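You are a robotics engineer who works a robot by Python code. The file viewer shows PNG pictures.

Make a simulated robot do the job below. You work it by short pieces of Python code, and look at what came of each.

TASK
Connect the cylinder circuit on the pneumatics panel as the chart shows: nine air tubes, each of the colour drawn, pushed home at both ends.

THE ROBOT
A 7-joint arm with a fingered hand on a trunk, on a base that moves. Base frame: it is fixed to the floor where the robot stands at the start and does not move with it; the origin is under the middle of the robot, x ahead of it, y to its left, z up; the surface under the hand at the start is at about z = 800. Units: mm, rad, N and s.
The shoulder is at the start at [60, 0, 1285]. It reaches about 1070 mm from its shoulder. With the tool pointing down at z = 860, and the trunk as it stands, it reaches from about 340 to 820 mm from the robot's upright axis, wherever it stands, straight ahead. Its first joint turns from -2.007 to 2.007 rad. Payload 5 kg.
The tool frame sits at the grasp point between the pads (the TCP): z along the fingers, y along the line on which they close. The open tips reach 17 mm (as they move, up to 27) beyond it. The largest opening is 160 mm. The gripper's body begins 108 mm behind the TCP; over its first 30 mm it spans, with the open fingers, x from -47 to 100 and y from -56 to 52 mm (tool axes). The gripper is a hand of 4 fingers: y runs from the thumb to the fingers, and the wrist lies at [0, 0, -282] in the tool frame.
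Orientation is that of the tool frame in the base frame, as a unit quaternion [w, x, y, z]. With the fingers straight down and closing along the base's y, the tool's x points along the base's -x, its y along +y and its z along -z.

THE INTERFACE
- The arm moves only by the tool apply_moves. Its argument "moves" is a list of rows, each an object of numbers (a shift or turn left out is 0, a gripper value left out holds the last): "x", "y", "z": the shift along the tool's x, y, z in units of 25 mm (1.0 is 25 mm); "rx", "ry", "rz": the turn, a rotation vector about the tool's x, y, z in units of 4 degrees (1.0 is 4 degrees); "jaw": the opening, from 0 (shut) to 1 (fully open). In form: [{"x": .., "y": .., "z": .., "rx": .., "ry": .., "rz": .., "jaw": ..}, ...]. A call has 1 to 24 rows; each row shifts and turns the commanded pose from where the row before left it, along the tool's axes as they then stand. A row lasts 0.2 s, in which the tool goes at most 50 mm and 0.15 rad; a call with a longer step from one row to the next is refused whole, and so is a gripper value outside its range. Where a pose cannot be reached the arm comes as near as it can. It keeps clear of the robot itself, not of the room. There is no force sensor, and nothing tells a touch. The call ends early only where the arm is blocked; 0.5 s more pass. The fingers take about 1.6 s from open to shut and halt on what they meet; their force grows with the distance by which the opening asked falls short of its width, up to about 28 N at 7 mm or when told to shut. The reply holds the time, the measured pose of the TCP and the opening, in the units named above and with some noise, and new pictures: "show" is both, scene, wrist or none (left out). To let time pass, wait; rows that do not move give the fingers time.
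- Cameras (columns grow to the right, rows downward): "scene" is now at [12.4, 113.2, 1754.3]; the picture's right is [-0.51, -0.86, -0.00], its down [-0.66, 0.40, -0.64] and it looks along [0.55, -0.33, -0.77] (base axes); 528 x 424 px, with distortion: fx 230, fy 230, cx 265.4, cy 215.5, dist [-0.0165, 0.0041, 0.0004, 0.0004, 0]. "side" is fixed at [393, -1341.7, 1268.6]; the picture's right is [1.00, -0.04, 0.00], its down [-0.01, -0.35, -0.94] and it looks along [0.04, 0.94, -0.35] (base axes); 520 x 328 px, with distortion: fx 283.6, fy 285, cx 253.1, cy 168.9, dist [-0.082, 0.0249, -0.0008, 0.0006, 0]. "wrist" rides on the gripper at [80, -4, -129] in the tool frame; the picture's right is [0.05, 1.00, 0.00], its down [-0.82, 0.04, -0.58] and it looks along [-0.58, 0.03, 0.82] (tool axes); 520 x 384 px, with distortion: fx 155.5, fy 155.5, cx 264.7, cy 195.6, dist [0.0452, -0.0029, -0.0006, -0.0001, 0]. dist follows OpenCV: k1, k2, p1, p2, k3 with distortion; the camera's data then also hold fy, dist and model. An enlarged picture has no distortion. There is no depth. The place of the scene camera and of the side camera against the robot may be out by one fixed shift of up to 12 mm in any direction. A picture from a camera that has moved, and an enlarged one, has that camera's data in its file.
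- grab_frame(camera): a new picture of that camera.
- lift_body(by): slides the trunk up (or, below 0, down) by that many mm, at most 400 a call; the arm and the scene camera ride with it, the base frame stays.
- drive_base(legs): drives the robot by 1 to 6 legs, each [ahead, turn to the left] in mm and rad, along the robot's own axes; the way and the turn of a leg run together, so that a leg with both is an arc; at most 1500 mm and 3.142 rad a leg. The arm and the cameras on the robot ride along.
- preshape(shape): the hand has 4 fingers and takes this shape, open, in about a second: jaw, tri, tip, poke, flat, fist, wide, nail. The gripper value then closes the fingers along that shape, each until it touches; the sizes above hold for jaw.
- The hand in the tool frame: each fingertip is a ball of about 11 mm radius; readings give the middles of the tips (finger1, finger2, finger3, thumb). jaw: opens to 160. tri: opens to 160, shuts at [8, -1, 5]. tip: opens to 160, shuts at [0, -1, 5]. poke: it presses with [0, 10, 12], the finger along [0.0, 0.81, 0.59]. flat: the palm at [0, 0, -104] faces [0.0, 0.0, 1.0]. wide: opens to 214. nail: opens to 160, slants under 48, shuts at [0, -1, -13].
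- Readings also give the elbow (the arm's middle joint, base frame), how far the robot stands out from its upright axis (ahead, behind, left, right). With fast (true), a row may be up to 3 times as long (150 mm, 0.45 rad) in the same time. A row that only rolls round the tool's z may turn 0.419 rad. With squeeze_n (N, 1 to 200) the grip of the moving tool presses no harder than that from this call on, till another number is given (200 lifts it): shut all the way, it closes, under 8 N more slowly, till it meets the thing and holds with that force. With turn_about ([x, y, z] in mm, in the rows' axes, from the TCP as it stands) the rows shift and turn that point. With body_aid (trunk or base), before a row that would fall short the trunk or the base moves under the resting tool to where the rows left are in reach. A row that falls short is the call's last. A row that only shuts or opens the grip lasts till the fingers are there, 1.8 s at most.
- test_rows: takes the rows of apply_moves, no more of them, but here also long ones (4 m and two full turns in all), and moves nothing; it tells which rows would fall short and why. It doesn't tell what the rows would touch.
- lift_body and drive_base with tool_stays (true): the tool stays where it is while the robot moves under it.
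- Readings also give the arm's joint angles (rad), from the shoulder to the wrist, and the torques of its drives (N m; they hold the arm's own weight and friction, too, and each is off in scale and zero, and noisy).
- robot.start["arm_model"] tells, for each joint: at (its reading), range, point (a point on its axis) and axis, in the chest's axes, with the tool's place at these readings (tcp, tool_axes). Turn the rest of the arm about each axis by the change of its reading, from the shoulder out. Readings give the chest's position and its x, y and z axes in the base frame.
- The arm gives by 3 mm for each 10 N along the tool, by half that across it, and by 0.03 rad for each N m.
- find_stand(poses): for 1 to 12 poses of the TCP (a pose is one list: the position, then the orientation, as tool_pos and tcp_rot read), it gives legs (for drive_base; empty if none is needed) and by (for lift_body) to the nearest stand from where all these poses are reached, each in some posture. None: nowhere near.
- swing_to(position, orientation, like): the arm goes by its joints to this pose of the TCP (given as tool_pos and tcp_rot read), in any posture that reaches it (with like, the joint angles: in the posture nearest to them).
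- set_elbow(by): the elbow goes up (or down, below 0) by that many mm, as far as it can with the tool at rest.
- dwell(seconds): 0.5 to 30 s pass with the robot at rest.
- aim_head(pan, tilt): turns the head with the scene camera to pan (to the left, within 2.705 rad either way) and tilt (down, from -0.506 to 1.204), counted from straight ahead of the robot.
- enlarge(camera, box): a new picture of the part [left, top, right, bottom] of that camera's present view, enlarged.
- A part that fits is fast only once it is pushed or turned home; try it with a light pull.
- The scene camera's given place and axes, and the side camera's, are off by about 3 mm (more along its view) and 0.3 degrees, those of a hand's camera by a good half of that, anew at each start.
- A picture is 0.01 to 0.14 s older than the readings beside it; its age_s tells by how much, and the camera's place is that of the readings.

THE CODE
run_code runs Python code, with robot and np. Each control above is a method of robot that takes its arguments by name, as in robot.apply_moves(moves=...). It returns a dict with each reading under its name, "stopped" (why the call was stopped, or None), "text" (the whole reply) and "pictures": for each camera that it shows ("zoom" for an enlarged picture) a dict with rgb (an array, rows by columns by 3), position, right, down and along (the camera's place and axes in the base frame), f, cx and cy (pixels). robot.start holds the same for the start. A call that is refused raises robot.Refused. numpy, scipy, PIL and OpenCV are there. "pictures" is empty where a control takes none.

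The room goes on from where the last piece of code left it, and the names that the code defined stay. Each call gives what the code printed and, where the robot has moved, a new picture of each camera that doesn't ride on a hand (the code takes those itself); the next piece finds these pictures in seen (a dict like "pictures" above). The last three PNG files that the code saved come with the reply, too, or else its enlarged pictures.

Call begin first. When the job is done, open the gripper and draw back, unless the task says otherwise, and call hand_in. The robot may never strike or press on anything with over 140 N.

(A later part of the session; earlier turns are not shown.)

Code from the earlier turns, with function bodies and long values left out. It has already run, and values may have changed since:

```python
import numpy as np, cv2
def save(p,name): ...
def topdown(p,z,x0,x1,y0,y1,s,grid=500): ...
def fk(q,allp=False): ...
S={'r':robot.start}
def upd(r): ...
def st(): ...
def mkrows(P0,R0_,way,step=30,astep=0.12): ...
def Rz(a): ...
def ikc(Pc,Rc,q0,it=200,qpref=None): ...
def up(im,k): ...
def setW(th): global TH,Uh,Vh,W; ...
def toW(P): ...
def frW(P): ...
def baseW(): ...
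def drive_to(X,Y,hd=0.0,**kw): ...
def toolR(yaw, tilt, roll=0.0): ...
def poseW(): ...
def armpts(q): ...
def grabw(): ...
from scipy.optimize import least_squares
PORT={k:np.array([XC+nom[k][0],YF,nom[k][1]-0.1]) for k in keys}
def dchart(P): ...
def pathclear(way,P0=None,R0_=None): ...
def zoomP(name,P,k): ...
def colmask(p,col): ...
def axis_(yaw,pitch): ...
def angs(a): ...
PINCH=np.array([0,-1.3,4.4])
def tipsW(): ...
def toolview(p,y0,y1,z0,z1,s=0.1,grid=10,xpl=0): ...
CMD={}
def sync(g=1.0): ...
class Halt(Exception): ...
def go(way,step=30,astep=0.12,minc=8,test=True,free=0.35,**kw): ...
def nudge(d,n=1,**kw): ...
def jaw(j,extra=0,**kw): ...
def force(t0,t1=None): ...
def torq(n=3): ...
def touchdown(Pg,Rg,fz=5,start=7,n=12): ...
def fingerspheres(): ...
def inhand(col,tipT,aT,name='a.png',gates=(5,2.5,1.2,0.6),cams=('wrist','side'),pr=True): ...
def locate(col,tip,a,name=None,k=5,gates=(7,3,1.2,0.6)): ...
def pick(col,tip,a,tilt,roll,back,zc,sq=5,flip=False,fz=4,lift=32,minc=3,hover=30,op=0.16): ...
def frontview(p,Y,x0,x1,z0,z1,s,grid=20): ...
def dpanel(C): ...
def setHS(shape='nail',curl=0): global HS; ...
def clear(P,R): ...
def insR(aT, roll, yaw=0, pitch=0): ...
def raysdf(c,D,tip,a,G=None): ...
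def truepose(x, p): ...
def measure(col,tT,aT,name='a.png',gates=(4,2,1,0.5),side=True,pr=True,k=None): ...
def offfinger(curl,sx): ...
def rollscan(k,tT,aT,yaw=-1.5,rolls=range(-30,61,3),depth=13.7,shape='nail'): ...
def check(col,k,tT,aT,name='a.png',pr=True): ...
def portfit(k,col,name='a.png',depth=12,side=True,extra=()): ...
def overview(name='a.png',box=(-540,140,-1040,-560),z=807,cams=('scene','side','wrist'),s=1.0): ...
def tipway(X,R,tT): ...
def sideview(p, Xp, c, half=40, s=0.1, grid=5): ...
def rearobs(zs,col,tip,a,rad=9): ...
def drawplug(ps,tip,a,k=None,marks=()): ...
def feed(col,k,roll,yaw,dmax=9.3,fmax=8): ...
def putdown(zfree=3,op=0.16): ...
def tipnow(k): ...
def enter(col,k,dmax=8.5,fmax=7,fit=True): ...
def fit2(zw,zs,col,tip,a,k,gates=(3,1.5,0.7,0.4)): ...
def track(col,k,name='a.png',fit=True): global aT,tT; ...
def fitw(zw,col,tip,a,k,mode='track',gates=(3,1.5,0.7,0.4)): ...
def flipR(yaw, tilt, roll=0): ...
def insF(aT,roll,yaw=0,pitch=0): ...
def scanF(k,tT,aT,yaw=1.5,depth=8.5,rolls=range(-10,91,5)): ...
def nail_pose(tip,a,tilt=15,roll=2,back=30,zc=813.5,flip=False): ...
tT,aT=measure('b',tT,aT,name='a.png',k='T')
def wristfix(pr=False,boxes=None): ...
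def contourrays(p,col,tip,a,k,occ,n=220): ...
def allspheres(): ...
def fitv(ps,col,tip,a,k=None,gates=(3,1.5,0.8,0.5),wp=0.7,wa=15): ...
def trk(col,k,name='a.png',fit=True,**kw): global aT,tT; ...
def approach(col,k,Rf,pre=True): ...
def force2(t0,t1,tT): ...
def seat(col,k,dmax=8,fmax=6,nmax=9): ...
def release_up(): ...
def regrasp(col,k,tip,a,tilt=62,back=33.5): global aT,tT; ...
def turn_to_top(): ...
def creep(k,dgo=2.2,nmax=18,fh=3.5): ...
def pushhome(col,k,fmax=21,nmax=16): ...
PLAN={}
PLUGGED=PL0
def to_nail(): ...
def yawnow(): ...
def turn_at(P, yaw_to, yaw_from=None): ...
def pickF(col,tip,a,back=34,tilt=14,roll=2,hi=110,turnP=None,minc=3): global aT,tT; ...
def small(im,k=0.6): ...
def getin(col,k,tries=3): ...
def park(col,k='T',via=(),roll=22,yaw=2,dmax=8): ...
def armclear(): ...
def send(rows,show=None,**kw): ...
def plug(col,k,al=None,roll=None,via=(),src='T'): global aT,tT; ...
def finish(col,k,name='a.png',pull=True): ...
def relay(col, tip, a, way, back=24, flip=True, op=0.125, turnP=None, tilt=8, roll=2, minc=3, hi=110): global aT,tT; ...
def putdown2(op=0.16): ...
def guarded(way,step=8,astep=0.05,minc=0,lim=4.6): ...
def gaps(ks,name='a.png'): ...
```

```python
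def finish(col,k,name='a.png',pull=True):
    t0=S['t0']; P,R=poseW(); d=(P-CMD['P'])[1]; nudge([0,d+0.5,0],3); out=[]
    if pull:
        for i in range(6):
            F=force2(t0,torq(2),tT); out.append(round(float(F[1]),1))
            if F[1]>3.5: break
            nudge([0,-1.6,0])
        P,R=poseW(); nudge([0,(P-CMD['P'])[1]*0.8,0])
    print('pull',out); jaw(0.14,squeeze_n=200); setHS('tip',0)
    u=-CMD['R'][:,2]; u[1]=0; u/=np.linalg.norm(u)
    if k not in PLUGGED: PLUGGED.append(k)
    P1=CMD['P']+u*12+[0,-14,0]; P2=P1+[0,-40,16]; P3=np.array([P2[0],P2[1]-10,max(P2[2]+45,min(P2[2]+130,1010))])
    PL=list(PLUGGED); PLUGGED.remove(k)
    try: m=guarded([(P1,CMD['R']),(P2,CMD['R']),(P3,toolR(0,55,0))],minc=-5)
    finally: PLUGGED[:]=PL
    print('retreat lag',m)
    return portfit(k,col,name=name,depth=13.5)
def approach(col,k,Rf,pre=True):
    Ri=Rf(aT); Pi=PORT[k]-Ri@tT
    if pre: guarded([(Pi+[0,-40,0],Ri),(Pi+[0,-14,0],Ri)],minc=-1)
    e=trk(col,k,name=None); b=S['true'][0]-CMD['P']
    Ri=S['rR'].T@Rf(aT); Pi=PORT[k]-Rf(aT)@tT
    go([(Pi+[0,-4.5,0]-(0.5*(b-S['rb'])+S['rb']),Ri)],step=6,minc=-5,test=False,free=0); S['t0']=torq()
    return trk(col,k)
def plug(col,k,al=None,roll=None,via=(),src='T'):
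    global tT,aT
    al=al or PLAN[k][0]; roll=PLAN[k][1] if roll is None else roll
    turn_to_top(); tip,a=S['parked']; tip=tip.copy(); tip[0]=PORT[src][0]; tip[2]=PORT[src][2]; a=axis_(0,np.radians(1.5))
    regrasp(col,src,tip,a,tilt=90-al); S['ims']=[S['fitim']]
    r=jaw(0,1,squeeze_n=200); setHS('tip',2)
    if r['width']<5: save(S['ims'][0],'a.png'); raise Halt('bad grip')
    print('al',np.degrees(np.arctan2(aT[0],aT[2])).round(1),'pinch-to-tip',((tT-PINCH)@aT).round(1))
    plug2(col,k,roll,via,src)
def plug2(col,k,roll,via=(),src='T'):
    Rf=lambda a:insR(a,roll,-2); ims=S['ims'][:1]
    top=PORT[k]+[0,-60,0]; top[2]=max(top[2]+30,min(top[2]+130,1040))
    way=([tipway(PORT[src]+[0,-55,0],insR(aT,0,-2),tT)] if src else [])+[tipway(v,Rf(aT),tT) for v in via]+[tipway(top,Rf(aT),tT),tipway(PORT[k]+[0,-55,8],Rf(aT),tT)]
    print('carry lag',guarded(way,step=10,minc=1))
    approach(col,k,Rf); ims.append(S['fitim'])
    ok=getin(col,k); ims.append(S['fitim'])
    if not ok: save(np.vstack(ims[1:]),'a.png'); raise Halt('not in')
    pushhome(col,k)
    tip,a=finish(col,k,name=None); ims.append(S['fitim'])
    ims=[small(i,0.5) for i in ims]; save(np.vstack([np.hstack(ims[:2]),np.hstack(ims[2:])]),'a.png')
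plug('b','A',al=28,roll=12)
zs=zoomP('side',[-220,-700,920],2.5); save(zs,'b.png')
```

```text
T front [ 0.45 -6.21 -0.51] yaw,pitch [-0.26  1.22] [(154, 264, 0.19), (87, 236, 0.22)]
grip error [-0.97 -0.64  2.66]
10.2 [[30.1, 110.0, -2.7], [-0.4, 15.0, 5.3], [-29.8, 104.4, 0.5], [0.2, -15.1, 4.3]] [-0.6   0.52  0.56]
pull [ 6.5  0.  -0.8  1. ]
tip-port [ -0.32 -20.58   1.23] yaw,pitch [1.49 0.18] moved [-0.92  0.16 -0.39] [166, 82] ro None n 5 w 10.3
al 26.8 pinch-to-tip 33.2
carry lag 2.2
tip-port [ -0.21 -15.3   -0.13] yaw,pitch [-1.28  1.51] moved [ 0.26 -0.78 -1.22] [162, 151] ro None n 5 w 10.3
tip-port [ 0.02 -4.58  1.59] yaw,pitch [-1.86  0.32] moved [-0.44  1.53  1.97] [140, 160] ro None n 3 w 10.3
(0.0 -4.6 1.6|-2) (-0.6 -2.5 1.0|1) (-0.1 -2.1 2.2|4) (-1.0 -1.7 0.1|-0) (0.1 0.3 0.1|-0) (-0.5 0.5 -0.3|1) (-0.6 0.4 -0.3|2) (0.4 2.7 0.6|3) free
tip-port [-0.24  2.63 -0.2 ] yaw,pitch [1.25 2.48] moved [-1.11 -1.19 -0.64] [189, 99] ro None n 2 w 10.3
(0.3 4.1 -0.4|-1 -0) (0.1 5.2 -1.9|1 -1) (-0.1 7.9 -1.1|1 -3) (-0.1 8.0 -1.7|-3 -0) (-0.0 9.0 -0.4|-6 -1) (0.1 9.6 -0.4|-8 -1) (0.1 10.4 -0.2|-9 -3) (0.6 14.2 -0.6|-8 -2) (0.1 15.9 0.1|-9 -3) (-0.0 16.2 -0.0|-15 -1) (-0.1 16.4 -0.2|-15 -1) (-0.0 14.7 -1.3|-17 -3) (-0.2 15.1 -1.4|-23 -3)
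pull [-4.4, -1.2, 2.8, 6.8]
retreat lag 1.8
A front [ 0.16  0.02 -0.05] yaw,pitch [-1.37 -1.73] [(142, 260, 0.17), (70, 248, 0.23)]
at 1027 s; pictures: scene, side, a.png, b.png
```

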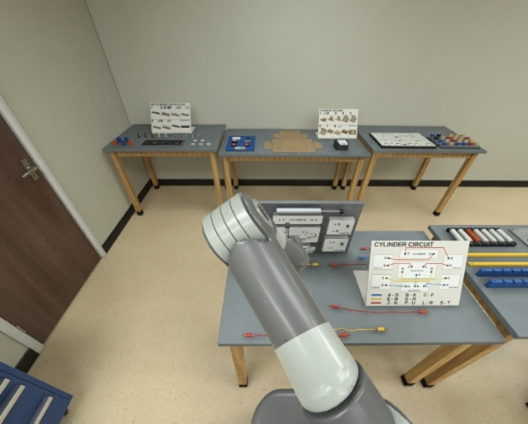

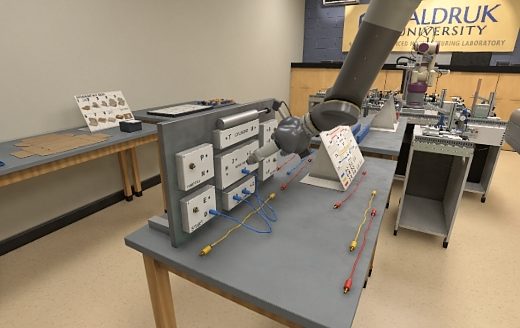

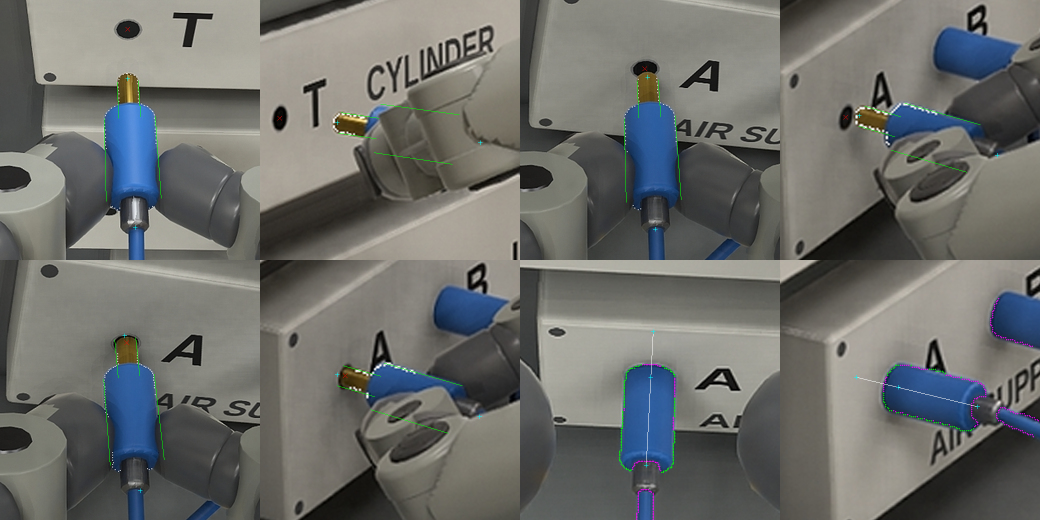

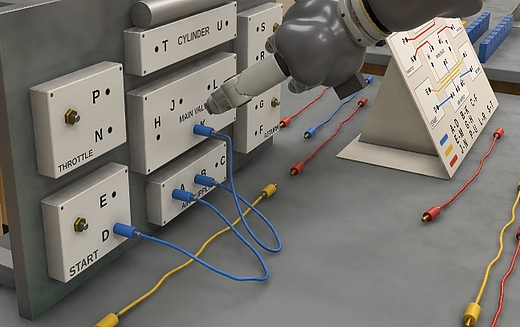

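```python
go([([-200,-800,1120],toolR(0,25))])
setHS('nail',0)
def planq(P,R,bx,by,dz=0,q0=None):
    c=frW([bx,by,1285+dz]); C=W@Rz(np.pi/2); q0=q0 or [0.2,1.1,0.2,1.2,0,0.8,0]
    q,e=ikc(C.T@(frW(P)-c),C.T@W@R,q0,qpref=q0); p,Rm,pts,axs=fk(q,True); pts=toW(c+pts@C.T)
    Cc=np.array([pts[3]*(1-t)+pts[5]*t for t in np.linspace(0,1,12)])
    return q,round(e,3),round(float(min(dchart(Cc).min(),dpanel(Cc).min())-58)),pts[3]
for nm,tip,ps in [('blue',[160,-604,807.],92),('redfar',[190,-539,807.],93),('rednear',[2,-649,807.],92)]:
    for fl in (False,True):
        Pg,Rg=nail_pose(np.array(tip),axis_(np.radians(ps),0),14,2,28,812.5,fl); print(nm,fl,clear(Pg,Rg))
    Pg,Rg=nail_pose(np.array(tip),axis_(np.radians(ps),0),14,2,28,812.5,False)
    for bx,by,dz in [(0,-1360,0),(100,-1340,0),(100,-1300,60),(200,-1300,60)]: print('   ',bx,by,dz,planq(Pg,Rg,bx,by,dz))
```

```text
blue False {'table': (-0.1, 0), 'panel': (29.8, 47), 'nuts': (54.1, 47), 'chart': (2.2, 4), 'plugs': (289.1, 47)}
blue True {'table': (-0.1, 0), 'panel': (43.5, 49), 'nuts': (88.8, 49), 'chart': (-45.0, 32), 'plugs': (327.0, 49)}
    0 -1360 0 (array([ 0.4 ,  1.54,  0.16,  0.63, -0.25,  1.23, -0.82]), np.float64(0.001), 2, array([ 145.93, -940.61, 1259.42]))
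    100 -1340 0 (array([ 0.34,  1.37,  0.22,  1.01, -0.22,  0.94, -0.6 ]), np.float64(0.0), 14, array([ 219.72, -912.19, 1323.84]))
    100 -1300 60 (array([ 0.38,  1.42,  0.24,  1.11, -0.2 ,  0.78, -0.57]), np.float64(0.0), 24, array([ 234.22, -875.64, 1363.7 ]))
    200 -1300 60 (array([ 0.24,  1.39,  0.25,  1.19, -0.18,  0.68, -0.4 ]), np.float64(0.0), 28, array([ 281.66, -861.15, 1375.6 ]))
redfar False {'table': (-0.1, 0), 'panel': (25.1, 47), 'nuts': (88.1, 47), 'chart': (67.4, 4), 'plugs': (321.3, 47)}
redfar True {'table': (-0.1, 0), 'panel': (63.4, 49), 'nuts': (122.5, 35), 'chart': (7.8, 34), 'plugs': (359.9, 37)}
    0 -1360 0 (array([ 0.35,  1.78,  0.16,  0.09, -0.37,  1.56, -0.93]), np.float64(0.176), -7, array([ 119.31, -949.53, 1166.54]))
    100 -1340 0 (array([ 0.25,  1.79,  0.09,  0.11, -0.28,  1.53, -0.82]), np.float64(0.02), -9, array([ 186.58, -921.12, 1163.3 ]))
    100 -1300 60 (array([ 0.31,  1.65,  0.16,  0.57, -0.22,  1.15, -0.74]), np.float64(0.002), 38, array([ 208.88, -873.23, 1276.22]))
    200 -1300 60 (array([ 0.2 ,  1.56,  0.2 ,  0.76, -0.2 ,  0.99, -0.55]), np.float64(0.001), 51, array([ 268.43, -859.05, 1308.72]))
rednear False {'table': (-0.1, 0), 'panel': (-31.9, 16), 'nuts': (-1.4, 26), 'chart': (0.5, 52), 'plugs': (135.1, 47)}
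rednear True {'table': (-0.1, 0), 'panel': (-19.0, 4), 'nuts': (-15.4, 6), 'chart': (12.8, 45), 'plugs': (170.0, 49)}
    0 -1360 0 (array([ 0.29,  1.29,  0.25,  1.21, -0.2 ,  0.79, -0.47]), np.float64(0.0), -7, array([ 101.71, -931.2 , 1354.15]))
    100 -1340 0 (array([ 0.16,  1.24,  0.26,  1.34, -0.16,  0.66, -0.29]), np.float64(0.0), -6, array([ 150.31, -904.68, 1373.09]))
    100 -1300 60 (array([ 0.18,  1.32,  0.26,  1.4 , -0.15,  0.5 , -0.26]), np.float64(0.0), -1, array([ 158.56, -860.19, 1403.82]))
    200 -1300 60 (array([-0.01,  1.33,  0.24,  1.37, -0.1 ,  0.48, -0.11]), np.float64(0.0), -2, array([ 187.6 , -855.31, 1399.97]))
at 1030 s; pictures: scene, side
```

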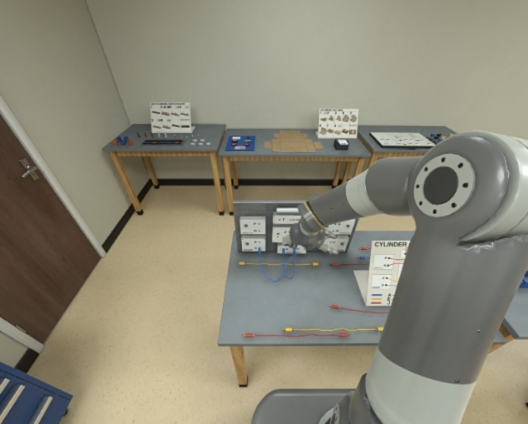

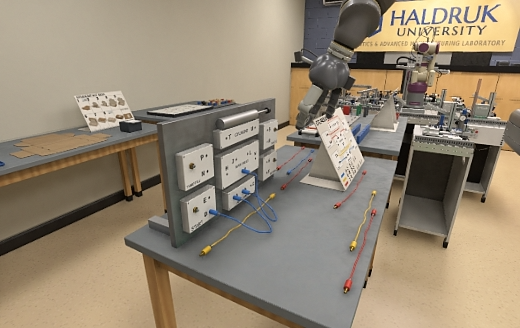

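```python
def relocate(X,Y,dz=0,yaw=None):
    p,h=baseW(); y=yawnow() if yaw is None else yaw
    if y<-75: y+=360
    go([([CMD['P'][0],min(CMD['P'][1],-760),max(CMD['P'][2],1220)],CMD['R']),([p[0]+30,p[1]+560,1260],toolR(y,0))],step=40)
    if dz>0: upd(robot.lift_body(by=dz))
    drive_to(X,Y); 
    if dz<0: upd(robot.lift_body(by=dz))
    sync(); st()
relocate(120,-1275,dz=80)
go([([150,-700,1250],toolR(90,5))]); to_nail()
go([([190,-620,1180],toolR(92,14,2))]); print(armclear()); st()
overview('a.png',box=(-40,660,-760,-400),cams=('wrist',),s=0.8)
```

```text
(array([  108.31, -1272.56]), np.float64(0.02587541650584413))
{'time': 1041.2, 'tool_pos': [663.4, -278.4, 1341.6], 'tcp_rot': [0.0, 0.261, 0.965, -0.002], 'width': 23.0, 'joint angles': [0.663, 0.279, 0.719, 1.742, -0.599, 1.414, 1.269], 'robot x, y, heading': [1132.5, -590.4, 2.602], 'chest position': [1132.2, -590.0, 1369.2], 'elbow': [1005.6, -442.7, 1730.7]}
291
{'time': 1049.3, 'tool_pos': [625.0, -172.0, 1178.1], 'tcp_rot': [-0.112, -0.495, 0.861, -0.046], 'width': 25.7, 'joint angles': [0.852, 0.824, 0.852, 1.56, -0.731, 1.196, -0.3], 'robot x, y, heading': [1132.5, -590.4, 2.602], 'chest position': [1130.1, -590.5, 1368.3], 'elbow': [993.5, -271.2, 1610.1]}
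at 1049 s; pictures: scene, side, a.png
```

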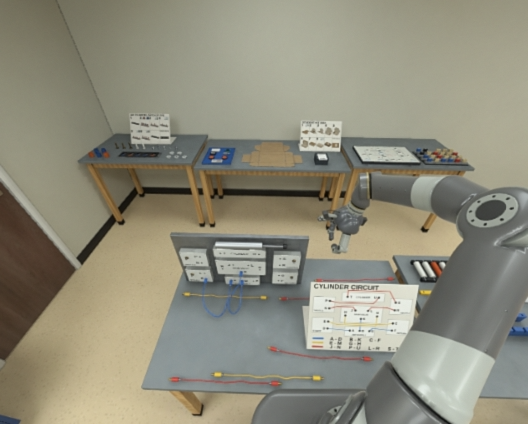

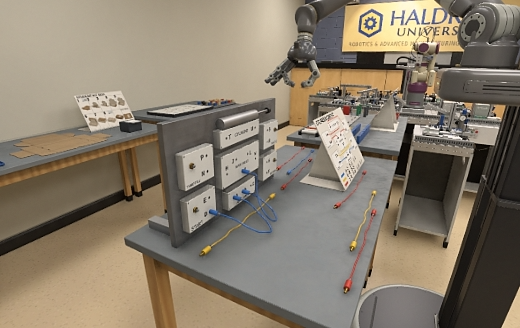

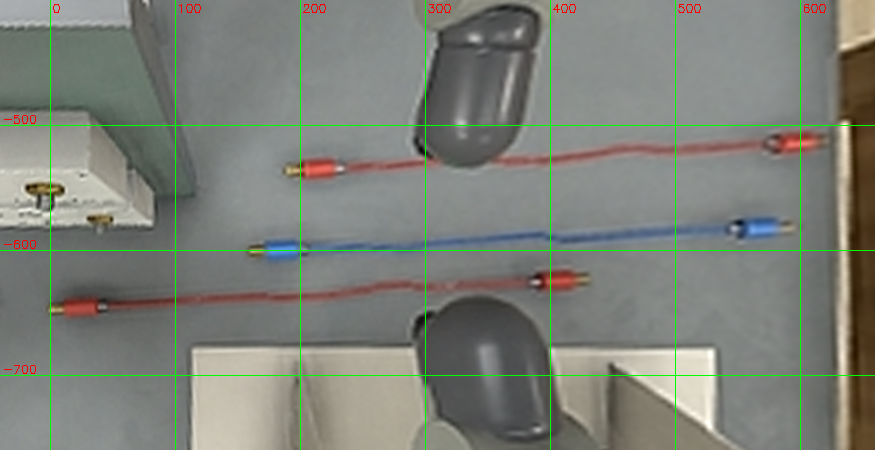

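```python
tip=np.array([159,-601,807.]); a=axis_(np.radians(92),0)
Pg,Rg=nail_pose(tip,a,11,1,28,812.5,False); print(clear(Pg,Rg))
for h in (260,180,120,80,50):
    go([(Pg+[0,0,h],Rg)],minc=1); c=armclear(); print(h,c,armpts(S['r']['joint angles'])[3])
    if c<h*0.6+12 and h<150:
        try: upd(robot.set_elbow(by=40)); print('  elbow',armclear(),armpts(S['r']['joint angles'])[3])
        except robot.Refused as ex: print(ex)
tip,a=locate('b',tip,a,gates=(9,4,1.5,0.6))
zs=zoomP('side',[170,-640,980],3); save(up(zs,2),'a.png')
```

```text
{'table': (-0.6, 34), 'panel': (22.6, 47), 'nuts': (45.5, 47), 'chart': (5.9, 4), 'plugs': (281.1, 47)}
260 176 [ 304.29 -928.99 1548.02]
180 117 [ 310.25 -907.06 1498.65]
120 81 [ 307.13 -890.09 1456.61]
  elbow 83 [ 235.24 -864.93 1491.75]
80 70 [ 235.29 -855.35 1459.22]
50 68 [ 234.86 -849.76 1433.27]
located [ 159.34 -602.8   806.96] 92.4 [(223, 262, 0.14)]
at 1056 s; pictures: scene, side, a.png
```

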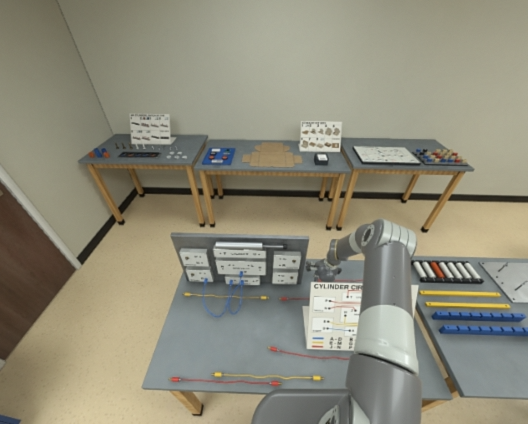

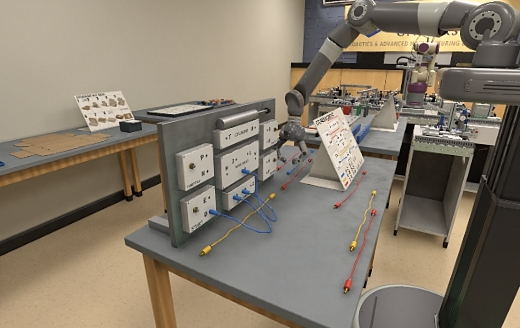

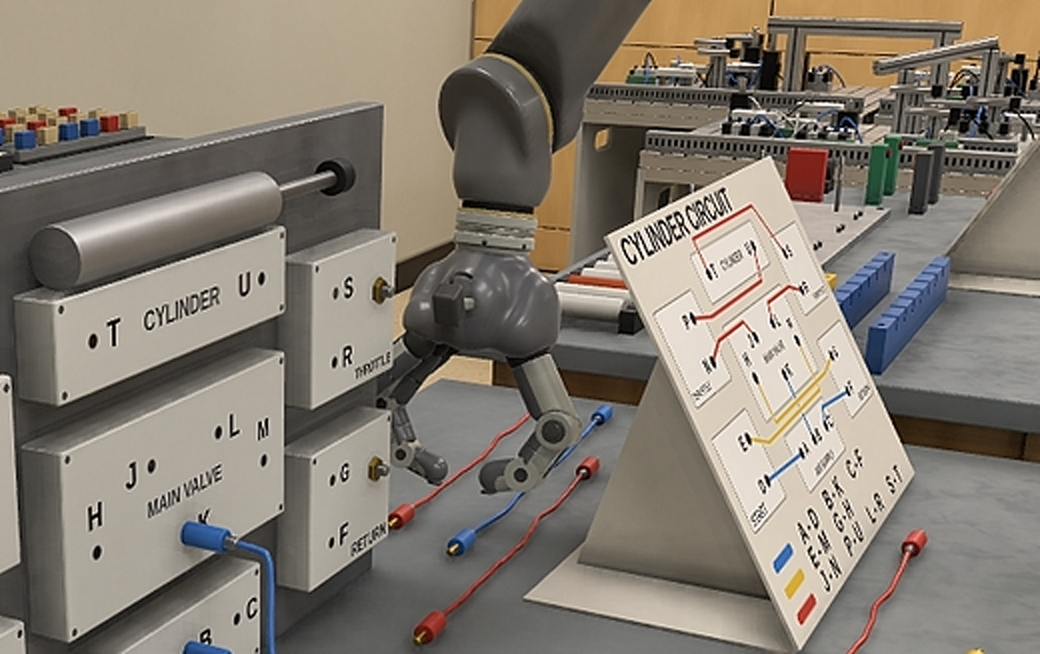

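```python
tT,aT=pick('b',tip,a,11,1,28,812.5,lift=16,minc=1); print(armclear())
r=jaw(0,1,squeeze_n=12); setHS('nail',1)
Rg=CMD['R']
guarded([tipway([175,-605,900],Rg,tT),tipway([220,-605,1050],Rg,tT),tipway([240,-615,1230],Rg,tT)],step=16,minc=1)
zs=zoomP('side',[200,-640,1020],2.5); save(up(zs,2),'a.png'); print(S['r']['width'])
```

```text
located [ 159.19 -602.06  806.98] 92.4 [(197, 244, 0.12)]
touch -2.0 [-1.05  0.04  0.28] [812.79 811.29 813.73] [-0.24 -0.78  4.43]
closed 8.2 [[30.4, 125.0, -14.9], [-0.3, 12.5, -10.8], [-29.8, 124.7, -15.1], [0.4, -18.9, -13.7]] [811.28 812.07 813.67] [-0.35 -0.36  5.  ]
lifted 6.8 [[29.3, 105.2, -0.6], [-0.1, 11.8, -11.2], [-30.8, 107.4, -2.2], [0.4, -18.9, -13.7]]
45
5.5
at 1088 s; pictures: scene, side, a.png
```

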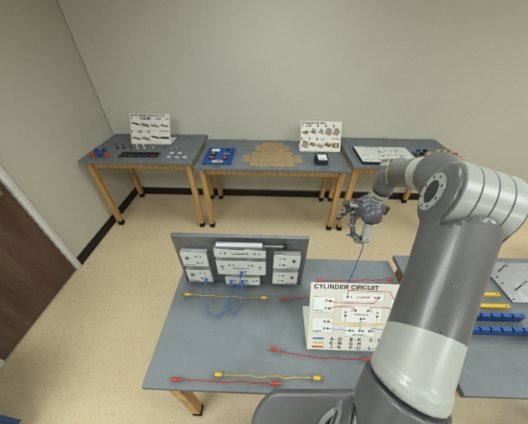

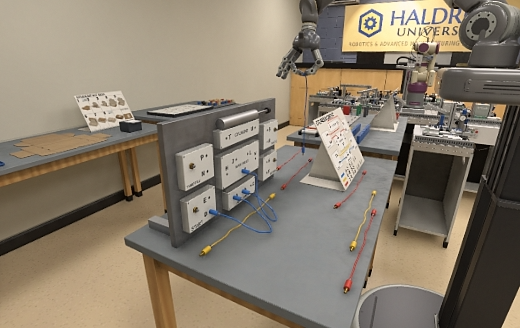

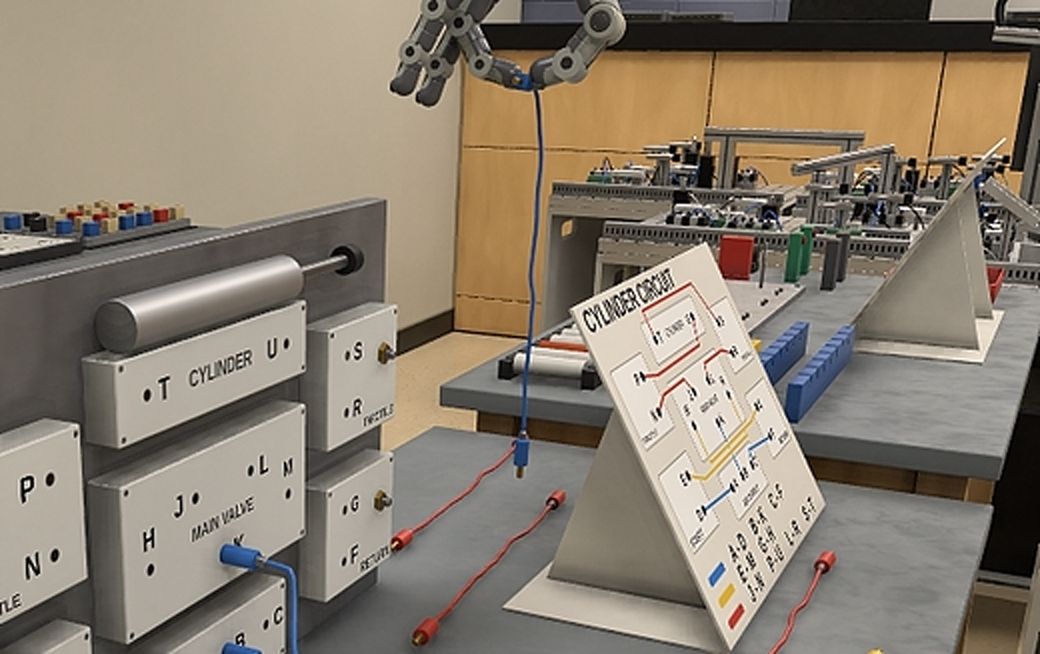

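```python
def lay(y,x0,x1,R):
    go([tipway([x0,y,1230],R,tT)],step=14,minc=20); upd(robot.dwell(seconds=1.5))
    go([tipway([x0-10,y,1160],R,tT),tipway([x0+(x1-x0)*0.45,y,1040],R,tT),tipway([x1,y,850],R,tT)],step=12,minc=5)
    return putdown2()
Rl=toolR(90,11,3)
go([tipway([-20,-648,1230],Rl,tT)],step=14,minc=20); upd(robot.dwell(seconds=1))
tipB,aB=lay(-830,-50,-370,Rl)
go([([-250,-820,1100],toolR(60,10))]); overview('a.png',cams=('side','wrist'))
```

```text
at 1121 s; pictures: scene, side, a.png
```

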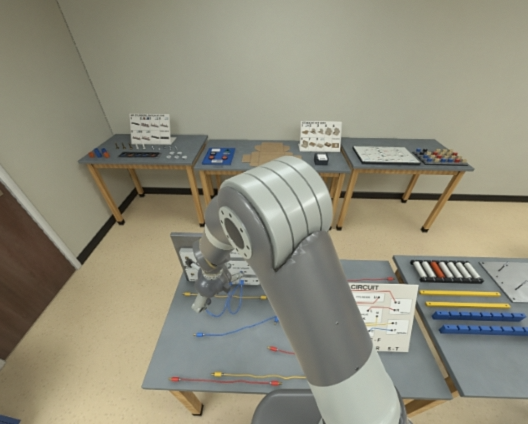

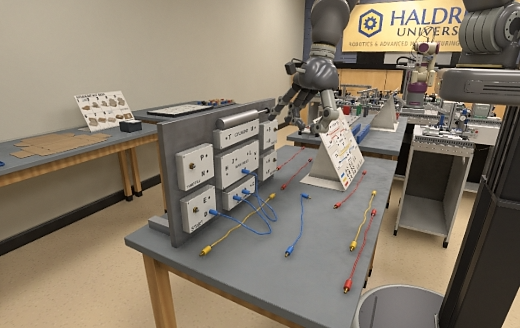

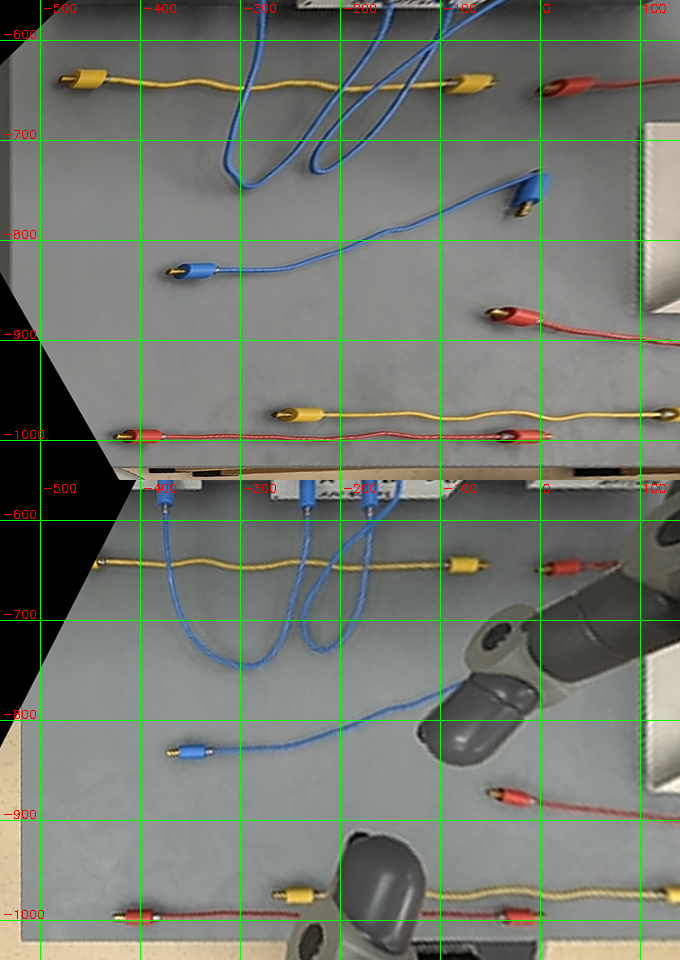

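```python
relocate(-160,-1410,dz=-80,yaw=90)
pickF('b',np.array([-374,-831,807.]),axis_(np.radians(90),0),turnP=[-300,-850,1050])
park('b',via=[tipway([-420,-860,900],flipR(65,14,2),tT),tipway([-380,-820,1000],flipR(40,14,2),tT)])
```

```text
(array([ -159.74, -1416.6 ]), np.float64(0.031875416505844356))
{'time': 1133.4, 'tool_pos': [653.2, -568.1, 1178.1], 'tcp_rot': [0.0, -0.482, 0.876, -0.002], 'width': 25.9, 'joint angles': [-0.138, 0.316, -0.278, 1.862, -0.209, 1.15, -0.468], 'robot x, y, heading': [1110.5, -893.9, 2.606], 'chest position': [1108.9, -893.8, 1290.8], 'elbow': [916.5, -794.6, 1647.5]}
clear {'table': (-0.1, 0), 'panel': (164.3, 4), 'nuts': (172.0, 4), 'chart': (99.0, 0), 'plugs': (130.9, 4)}
located [-374.51 -831.48  807.02] 91.8 [(186, 275, 0.14)]
located [-373.77 -832.45  807.  ] 91.8 [(157, 248, 0.13)]
touch -2.2 [ 2.1   0.17 -0.05] [812.1  825.68 812.56] [ 1.23 -1.32  4.27]
closed 8.0 [[29.3, 119.7, -10.8], [0.2, 13.1, -12.1], [-29.9, 106.4, -1.4], [0.1, -19.5, -15.1]] [811.58 812.62 813.04] [ 0.56 -1.92  6.07]
lifted 8.0 [[30.6, 104.8, -0.2], [0.2, 13.1, -12.1], [-29.1, 101.9, 1.4], [0.0, -18.8, -14.1]]
held w 5.8 tT [-33.33  -1.37   0.76] al 75.6 pinch-to-tip 35.7 [154] [ 0.25  1.13  0.54  1.71 -0.69  0.54 -2.75]
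tip-port [ -1.12 -44.25  -1.14] yaw,pitch [1.48 0.77] moved [-1.18 -3.5  -2.03] [169, 85] ro 5.1 n 7 w 4.7
tip-port [  1.32 -16.45  -0.46] yaw,pitch [ 1.92 -0.25] moved [-0.98 -0.24  0.91] [164, 85] ro 0.9 n 8 w 4.7
tip-port [-0.04 -4.1  -0.6 ] yaw,pitch [2.24 0.5 ] moved [0.29 0.6  1.4 ] [128, 89] ro 1.0 n 10 w 4.7
(-0.0 -4.1 -0.6|0) (-1.7 -3.4 0.6|-1) (0.8 -1.7 0.2|1) (-0.5 -0.1 -0.8|0) (0.4 -0.1 1.6|-0) (0.3 -0.1 1.3|-0) (-0.2 0.9 -1.0|-0) (0.4 1.0 -0.8|-0) (0.2 1.2 -0.9|0) (1.6 1.1 0.9|-1) (-0.9 2.5 0.1|-1) free
tip-port [ 1.28  2.15 -0.1 ] yaw,pitch [0.21 0.23] moved [ 3.25 -1.21 -0.24] [180, 93] ro 2.1 n 8 w 4.7
(0.2 2.3 0.1|-1 0) (0.4 3.5 -0.1|-2 0) (0.1 4.6 0.4|-5 1) (1.2 6.8 0.8|-3 1) (1.2 7.1 0.4|-5 1) (0.7 8.0 0.3|-7 0)
tip-port [1.35 8.32 0.18] yaw,pitch [-1.43  1.7 ] moved [-0.18  1.03 -0.54] [179, 115] ro 2.7 n 8 w 4.2
T front [ 1.15 -5.07 -0.89] yaw,pitch [0.47 0.59] [(97, 237, 0.25), (70, 237, 0.21)]
at 1190 s; pictures: scene, side, a.png
```

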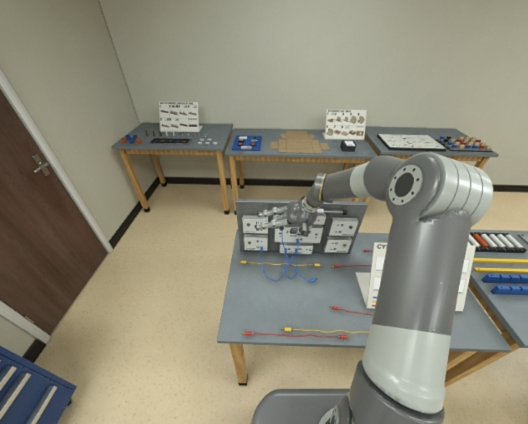

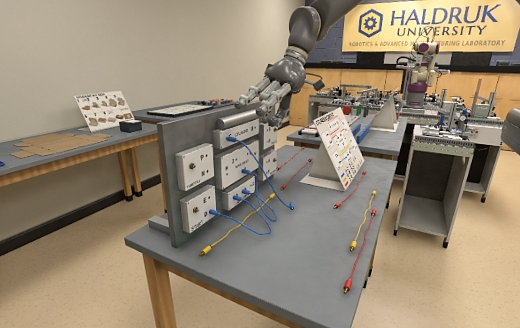

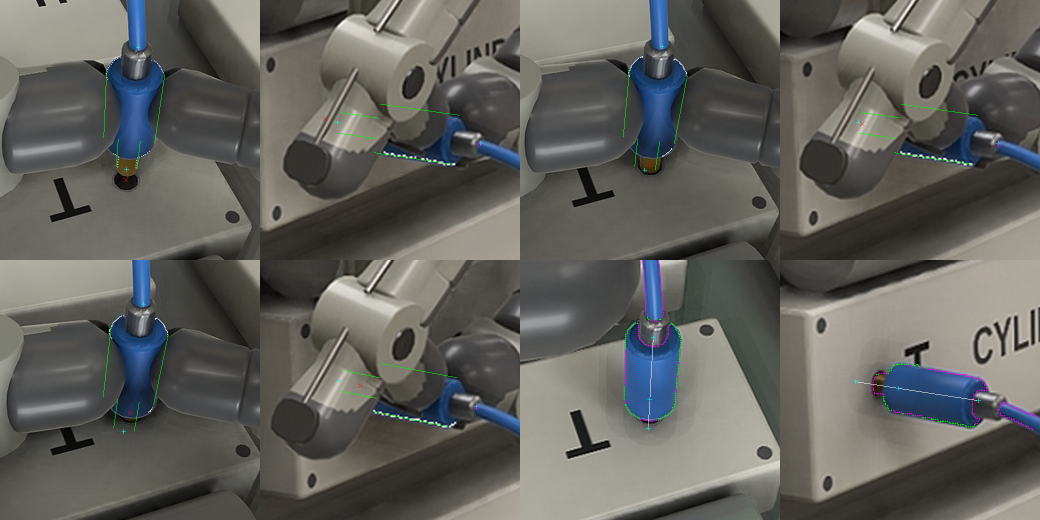

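```python
plug('b','C',al=25,roll=-8,via=[PORT['C']+[0,-70,190]])
guarded([([-130,-760,1090],toolR(0,30))],step=14); overview('b.png',cams=('side','wrist'))
```

```text
T front [ 0.41 -5.67 -0.38] yaw,pitch [-0.6  1.4] [(145, 262, 0.19), (81, 233, 0.23)]
grip error [-0.14  0.4   1.08]
10.3 [[30.4, 104.6, -0.2], [-0.2, 14.7, 5.6], [-29.8, 105.7, -0.2], [0.1, -16.7, 3.4]] [-0.84  0.53  0.81]
pull [ 5.   0.1  1.1 -0. ]
tip-port [ -0.39 -20.23  -0.72] yaw,pitch [1.91 0.55] moved [-1.37 -0.66 -1.66] [239, 74] ro None n 4 w 10.4
al 24.3 pinch-to-tip 31.8
carry lag 2.5
tip-port [  0.41 -15.25   0.21] yaw,pitch [-1.68  0.3 ] moved [-0.06 -1.56  0.25] [227, 50] ro None n 4 w 10.4
tip-port [-0.34 -4.66  1.01] yaw,pitch [-1.55  1.06] moved [-0.19  2.3   1.47] [205, 87] ro None n 4 w 10.4
(-0.3 -4.7 1.0|1) (-0.5 -4.0 2.6|-1) (-0.5 -1.6 0.6|0) (-0.5 -1.8 0.6|-2) (-0.9 0.7 -0.3|3) (-0.9 0.5 -0.4|1) (0.4 0.7 0.3|-1) (-0.2 1.0 -1.2|2) (0.1 2.3 1.1|-2) free
tip-port [0.21 3.09 0.24] yaw,pitch [-0.72  6.58] moved [-0.09 -0.76 -0.78] [180, 16] ro None n 2 w 10.4
(1.1 4.9 -3.6|-3 -1) (-0.6 6.3 -1.9|-6 -0) (0.5 7.5 -2.3|-5 -1) (0.4 9.3 -2.3|-5 -1) (0.3 10.3 -2.6|-8 -1) (0.3 10.8 -2.3|-11 -0) (-0.6 11.9 -0.6|-16 -0) (-0.3 11.8 -1.9|-17 -1) (-1.0 11.7 -1.2|-18 -0) (-0.5 16.8 -0.8|-15 -3) (-0.3 16.9 -0.8|-19 -2) (-0.2 17.1 -0.9|-22 0)
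pull [-6.6, -4.8, -4.1, -0.5, 3.3, 5.7]
retreat lag 2.8
C front [ 0.07 -0.25 -0.38] yaw,pitch [-0.21 -3.59] [(147, 261, 0.17), (30, 228, 0.18)]
at 1288 s; pictures: scene, side, a.png, b.png
```

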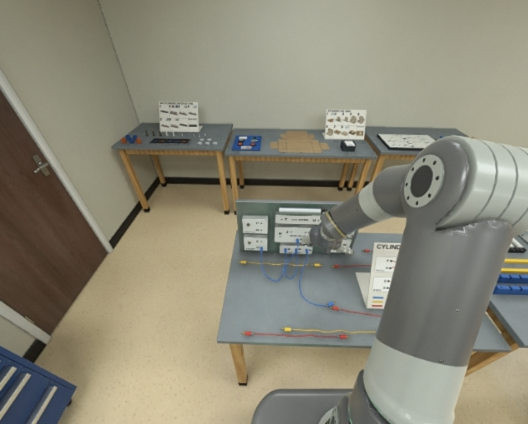

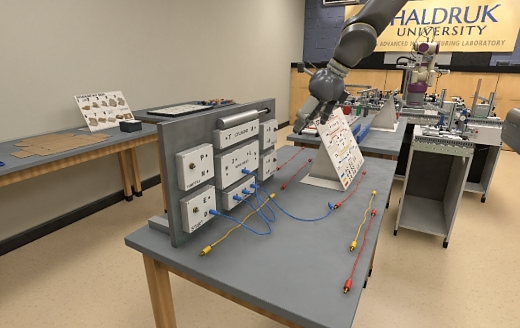

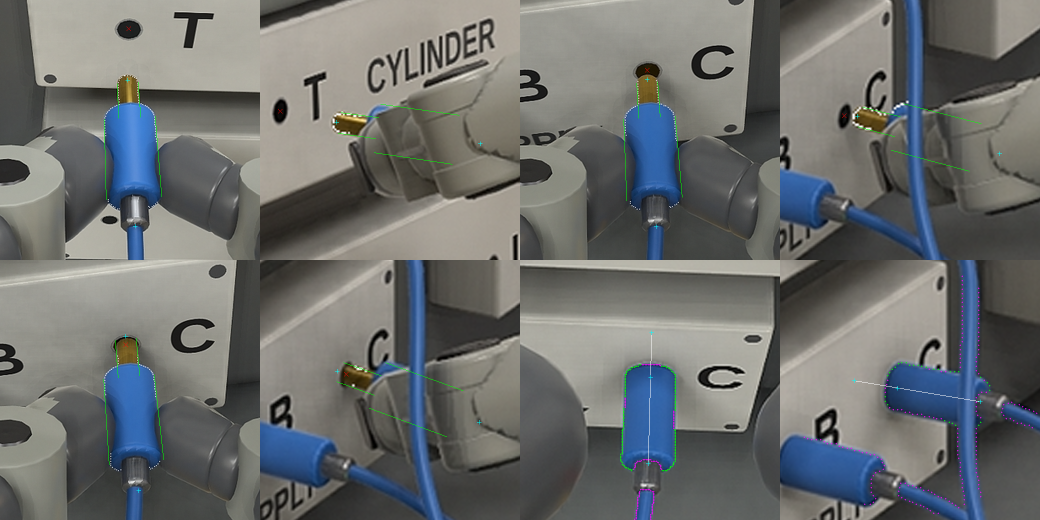

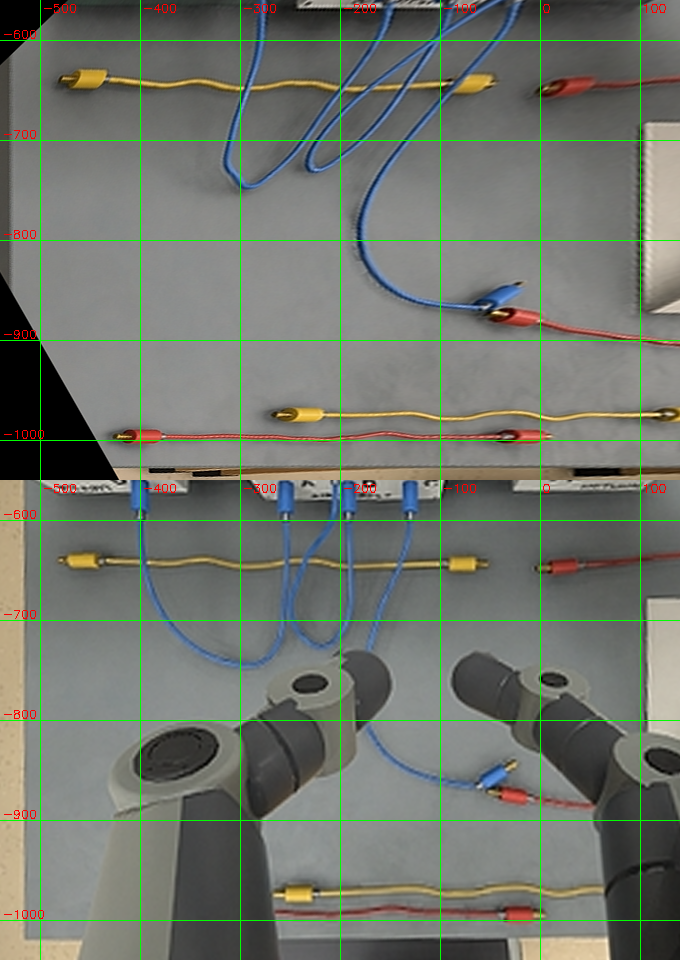

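```python
import inspect
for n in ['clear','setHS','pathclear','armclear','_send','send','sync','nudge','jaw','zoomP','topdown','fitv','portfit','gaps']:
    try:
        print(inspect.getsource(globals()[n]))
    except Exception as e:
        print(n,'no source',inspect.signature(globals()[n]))
overview('b.png',box=(-300,200,-1040,-700),s=1.6)
```

```text
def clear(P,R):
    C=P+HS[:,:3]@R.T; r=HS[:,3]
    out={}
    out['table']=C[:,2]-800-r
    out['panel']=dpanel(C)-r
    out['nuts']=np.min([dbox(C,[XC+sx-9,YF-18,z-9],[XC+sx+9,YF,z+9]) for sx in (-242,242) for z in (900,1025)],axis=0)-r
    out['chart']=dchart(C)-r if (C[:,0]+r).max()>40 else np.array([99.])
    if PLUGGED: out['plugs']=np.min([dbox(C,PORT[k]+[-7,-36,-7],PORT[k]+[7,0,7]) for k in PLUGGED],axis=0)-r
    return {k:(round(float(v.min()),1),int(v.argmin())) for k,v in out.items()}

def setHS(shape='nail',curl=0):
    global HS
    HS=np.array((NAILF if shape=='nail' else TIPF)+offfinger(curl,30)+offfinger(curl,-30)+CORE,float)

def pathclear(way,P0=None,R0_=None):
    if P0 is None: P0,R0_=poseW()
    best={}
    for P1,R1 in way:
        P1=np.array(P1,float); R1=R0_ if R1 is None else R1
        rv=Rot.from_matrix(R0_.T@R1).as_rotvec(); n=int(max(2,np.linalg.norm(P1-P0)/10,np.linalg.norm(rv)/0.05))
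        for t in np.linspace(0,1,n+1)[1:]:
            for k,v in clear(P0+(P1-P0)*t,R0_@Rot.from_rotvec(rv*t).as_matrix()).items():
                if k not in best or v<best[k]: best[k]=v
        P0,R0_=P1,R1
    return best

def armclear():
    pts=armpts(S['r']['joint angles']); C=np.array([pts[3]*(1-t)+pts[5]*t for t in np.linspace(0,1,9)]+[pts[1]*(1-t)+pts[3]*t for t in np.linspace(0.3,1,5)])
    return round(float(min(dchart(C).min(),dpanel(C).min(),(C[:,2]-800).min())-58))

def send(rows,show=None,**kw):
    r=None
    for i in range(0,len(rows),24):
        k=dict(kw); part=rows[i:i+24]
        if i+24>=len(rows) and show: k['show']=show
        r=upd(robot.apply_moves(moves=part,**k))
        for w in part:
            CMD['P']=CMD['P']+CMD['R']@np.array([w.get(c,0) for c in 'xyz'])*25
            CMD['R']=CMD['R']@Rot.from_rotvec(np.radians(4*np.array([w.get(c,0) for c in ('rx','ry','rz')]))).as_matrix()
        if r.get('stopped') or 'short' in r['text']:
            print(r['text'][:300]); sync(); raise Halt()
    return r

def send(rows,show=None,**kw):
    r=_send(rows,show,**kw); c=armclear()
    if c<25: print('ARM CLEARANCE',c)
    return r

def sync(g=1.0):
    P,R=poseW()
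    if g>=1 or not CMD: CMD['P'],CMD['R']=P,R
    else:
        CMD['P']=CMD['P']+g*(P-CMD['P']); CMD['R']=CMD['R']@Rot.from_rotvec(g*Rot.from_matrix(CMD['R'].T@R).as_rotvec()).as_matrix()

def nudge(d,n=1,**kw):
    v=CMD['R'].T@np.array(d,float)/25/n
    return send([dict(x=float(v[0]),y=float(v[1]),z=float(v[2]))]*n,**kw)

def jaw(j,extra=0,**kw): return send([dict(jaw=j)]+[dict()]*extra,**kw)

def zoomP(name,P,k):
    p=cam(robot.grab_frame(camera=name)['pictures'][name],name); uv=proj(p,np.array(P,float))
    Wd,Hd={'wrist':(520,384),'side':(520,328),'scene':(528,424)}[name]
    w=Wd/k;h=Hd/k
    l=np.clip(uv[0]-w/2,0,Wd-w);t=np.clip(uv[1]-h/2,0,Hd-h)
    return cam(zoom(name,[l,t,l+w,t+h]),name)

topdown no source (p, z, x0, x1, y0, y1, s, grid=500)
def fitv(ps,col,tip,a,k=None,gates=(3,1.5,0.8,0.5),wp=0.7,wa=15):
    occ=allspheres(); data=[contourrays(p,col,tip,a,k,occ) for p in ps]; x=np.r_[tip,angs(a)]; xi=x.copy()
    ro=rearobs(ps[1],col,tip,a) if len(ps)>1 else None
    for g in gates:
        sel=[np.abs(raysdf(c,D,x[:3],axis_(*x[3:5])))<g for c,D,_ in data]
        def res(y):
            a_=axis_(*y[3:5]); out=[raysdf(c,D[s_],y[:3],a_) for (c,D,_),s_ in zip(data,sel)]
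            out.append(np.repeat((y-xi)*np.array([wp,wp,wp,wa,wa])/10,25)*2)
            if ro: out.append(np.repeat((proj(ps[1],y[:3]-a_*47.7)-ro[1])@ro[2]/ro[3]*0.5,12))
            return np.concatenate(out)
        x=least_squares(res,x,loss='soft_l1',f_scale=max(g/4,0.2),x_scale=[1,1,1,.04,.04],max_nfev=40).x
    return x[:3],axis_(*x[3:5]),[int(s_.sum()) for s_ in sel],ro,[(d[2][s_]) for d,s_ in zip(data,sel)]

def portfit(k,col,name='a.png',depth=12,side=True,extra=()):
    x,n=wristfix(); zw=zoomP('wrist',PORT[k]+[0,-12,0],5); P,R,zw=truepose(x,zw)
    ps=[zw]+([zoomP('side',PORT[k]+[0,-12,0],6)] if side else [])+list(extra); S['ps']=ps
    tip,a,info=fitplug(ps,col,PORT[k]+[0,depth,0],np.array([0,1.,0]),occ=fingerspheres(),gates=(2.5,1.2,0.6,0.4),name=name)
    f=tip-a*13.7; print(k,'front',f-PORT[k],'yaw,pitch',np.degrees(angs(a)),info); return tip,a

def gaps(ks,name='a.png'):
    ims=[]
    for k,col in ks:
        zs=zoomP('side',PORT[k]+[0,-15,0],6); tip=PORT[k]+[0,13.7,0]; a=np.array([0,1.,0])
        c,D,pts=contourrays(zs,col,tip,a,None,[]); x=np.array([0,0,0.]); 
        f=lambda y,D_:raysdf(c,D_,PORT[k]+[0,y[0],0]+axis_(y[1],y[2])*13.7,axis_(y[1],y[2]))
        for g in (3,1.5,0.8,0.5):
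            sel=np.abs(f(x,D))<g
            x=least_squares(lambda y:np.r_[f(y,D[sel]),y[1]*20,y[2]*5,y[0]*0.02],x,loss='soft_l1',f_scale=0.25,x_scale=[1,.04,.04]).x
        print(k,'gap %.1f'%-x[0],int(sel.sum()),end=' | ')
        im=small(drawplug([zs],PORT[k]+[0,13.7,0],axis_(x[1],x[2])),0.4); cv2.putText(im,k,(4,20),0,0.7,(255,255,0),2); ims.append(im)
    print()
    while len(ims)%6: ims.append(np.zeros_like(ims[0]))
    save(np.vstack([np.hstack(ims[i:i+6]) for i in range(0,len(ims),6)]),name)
at 1288 s; pictures: b.png
```

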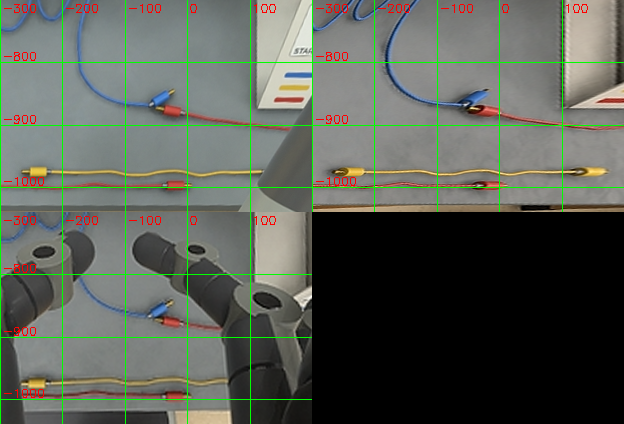

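```python
zw=zoomP('wrist',[-35,-865,807],6); zs=zoomP('scene',[-35,-865,807],6)
save(np.hstack([topdown(zw,807,-110,40,-930,-800,4,20),topdown(zs,807,-110,40,-930,-800,4,20)]),'a.png')
print(PLAN)
```

```text
{'A': (30, 10), 'D': (25, 0), 'C': (25, -10), 'F': (25, -15), 'M': (30, -15), 'E': (25, 0), 'H': (25, 30), 'G': (25, 5), 'J': (25, 10), 'N': (25, 5), 'L': (30, 0), 'R': (25, -15), 'U': (25, -10), 'P': (25, 0), 'S': (25, 5), 'T': (25, 30)}
at 1288 s; pictures: a.png
```

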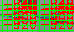

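```python
save(np.hstack([topdown(zw,807,-110,40,-930,-800,0.25,20),topdown(zs,807,-110,40,-930,-800,0.25,20)]),'a.png')
```

```text
at 1288 s; pictures: a.png
```

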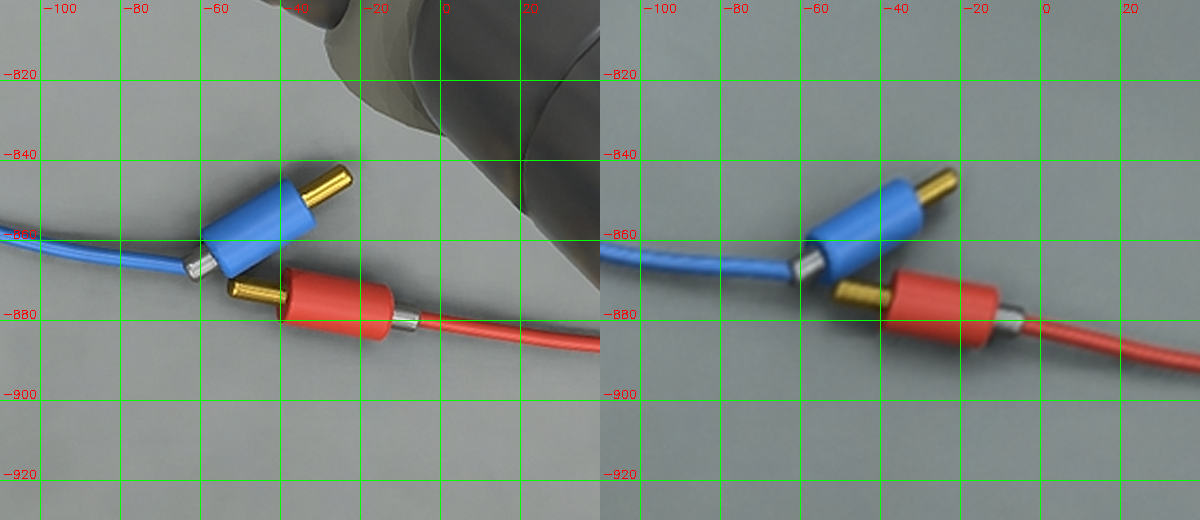

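```python
tip=np.array([-52,-872,807.]); a=axis_(np.radians(80),0)
tip,a=relay('r',tip,a,[([-45,-885,835],85),([-38,-932,830],92)],back=34,turnP=[-120,-880,1050])
print(tip,np.degrees(angs(a)))
zw=zoomP('wrist',[-35,-890,807],3)
save(topdown(zw,807,-130,60,-990,-800,0.4,20),'a.png')
```

```text
clear {'table': (-0.1, 0), 'panel': (213.0, 4), 'nuts': (205.3, 4), 'chart': (55.1, 47), 'plugs': (210.2, 4)}
located [ -54.57 -871.84  807.  ] 79.6 [(115, 233, 0.17)]
located [ -51.64 -871.68  806.95] 79.5 [(121, 229, 0.2)]
touch -2.0 [-0.51  0.78 -1.43] [811.37 822.42 811.13] [0.88 0.12 7.86]
closed 9.1 [[29.8, 116.6, -8.0], [-0.1, 13.7, -11.8], [-29.7, 106.7, -2.1], [-0.1, -17.6, -15.4]] [813.28 812.51 815.25] [ 0.65 -3.09  8.3 ]
lifted 8.6 [[29.8, 102.1, 1.0], [-0.1, 13.7, -11.8], [-29.5, 99.8, 1.9], [-0.1, -17.6, -15.4]]
[ -36.92 -932.54  807.  ] [91.88  0.  ]
at 1322 s; pictures: scene, side, b.png, a.png
```

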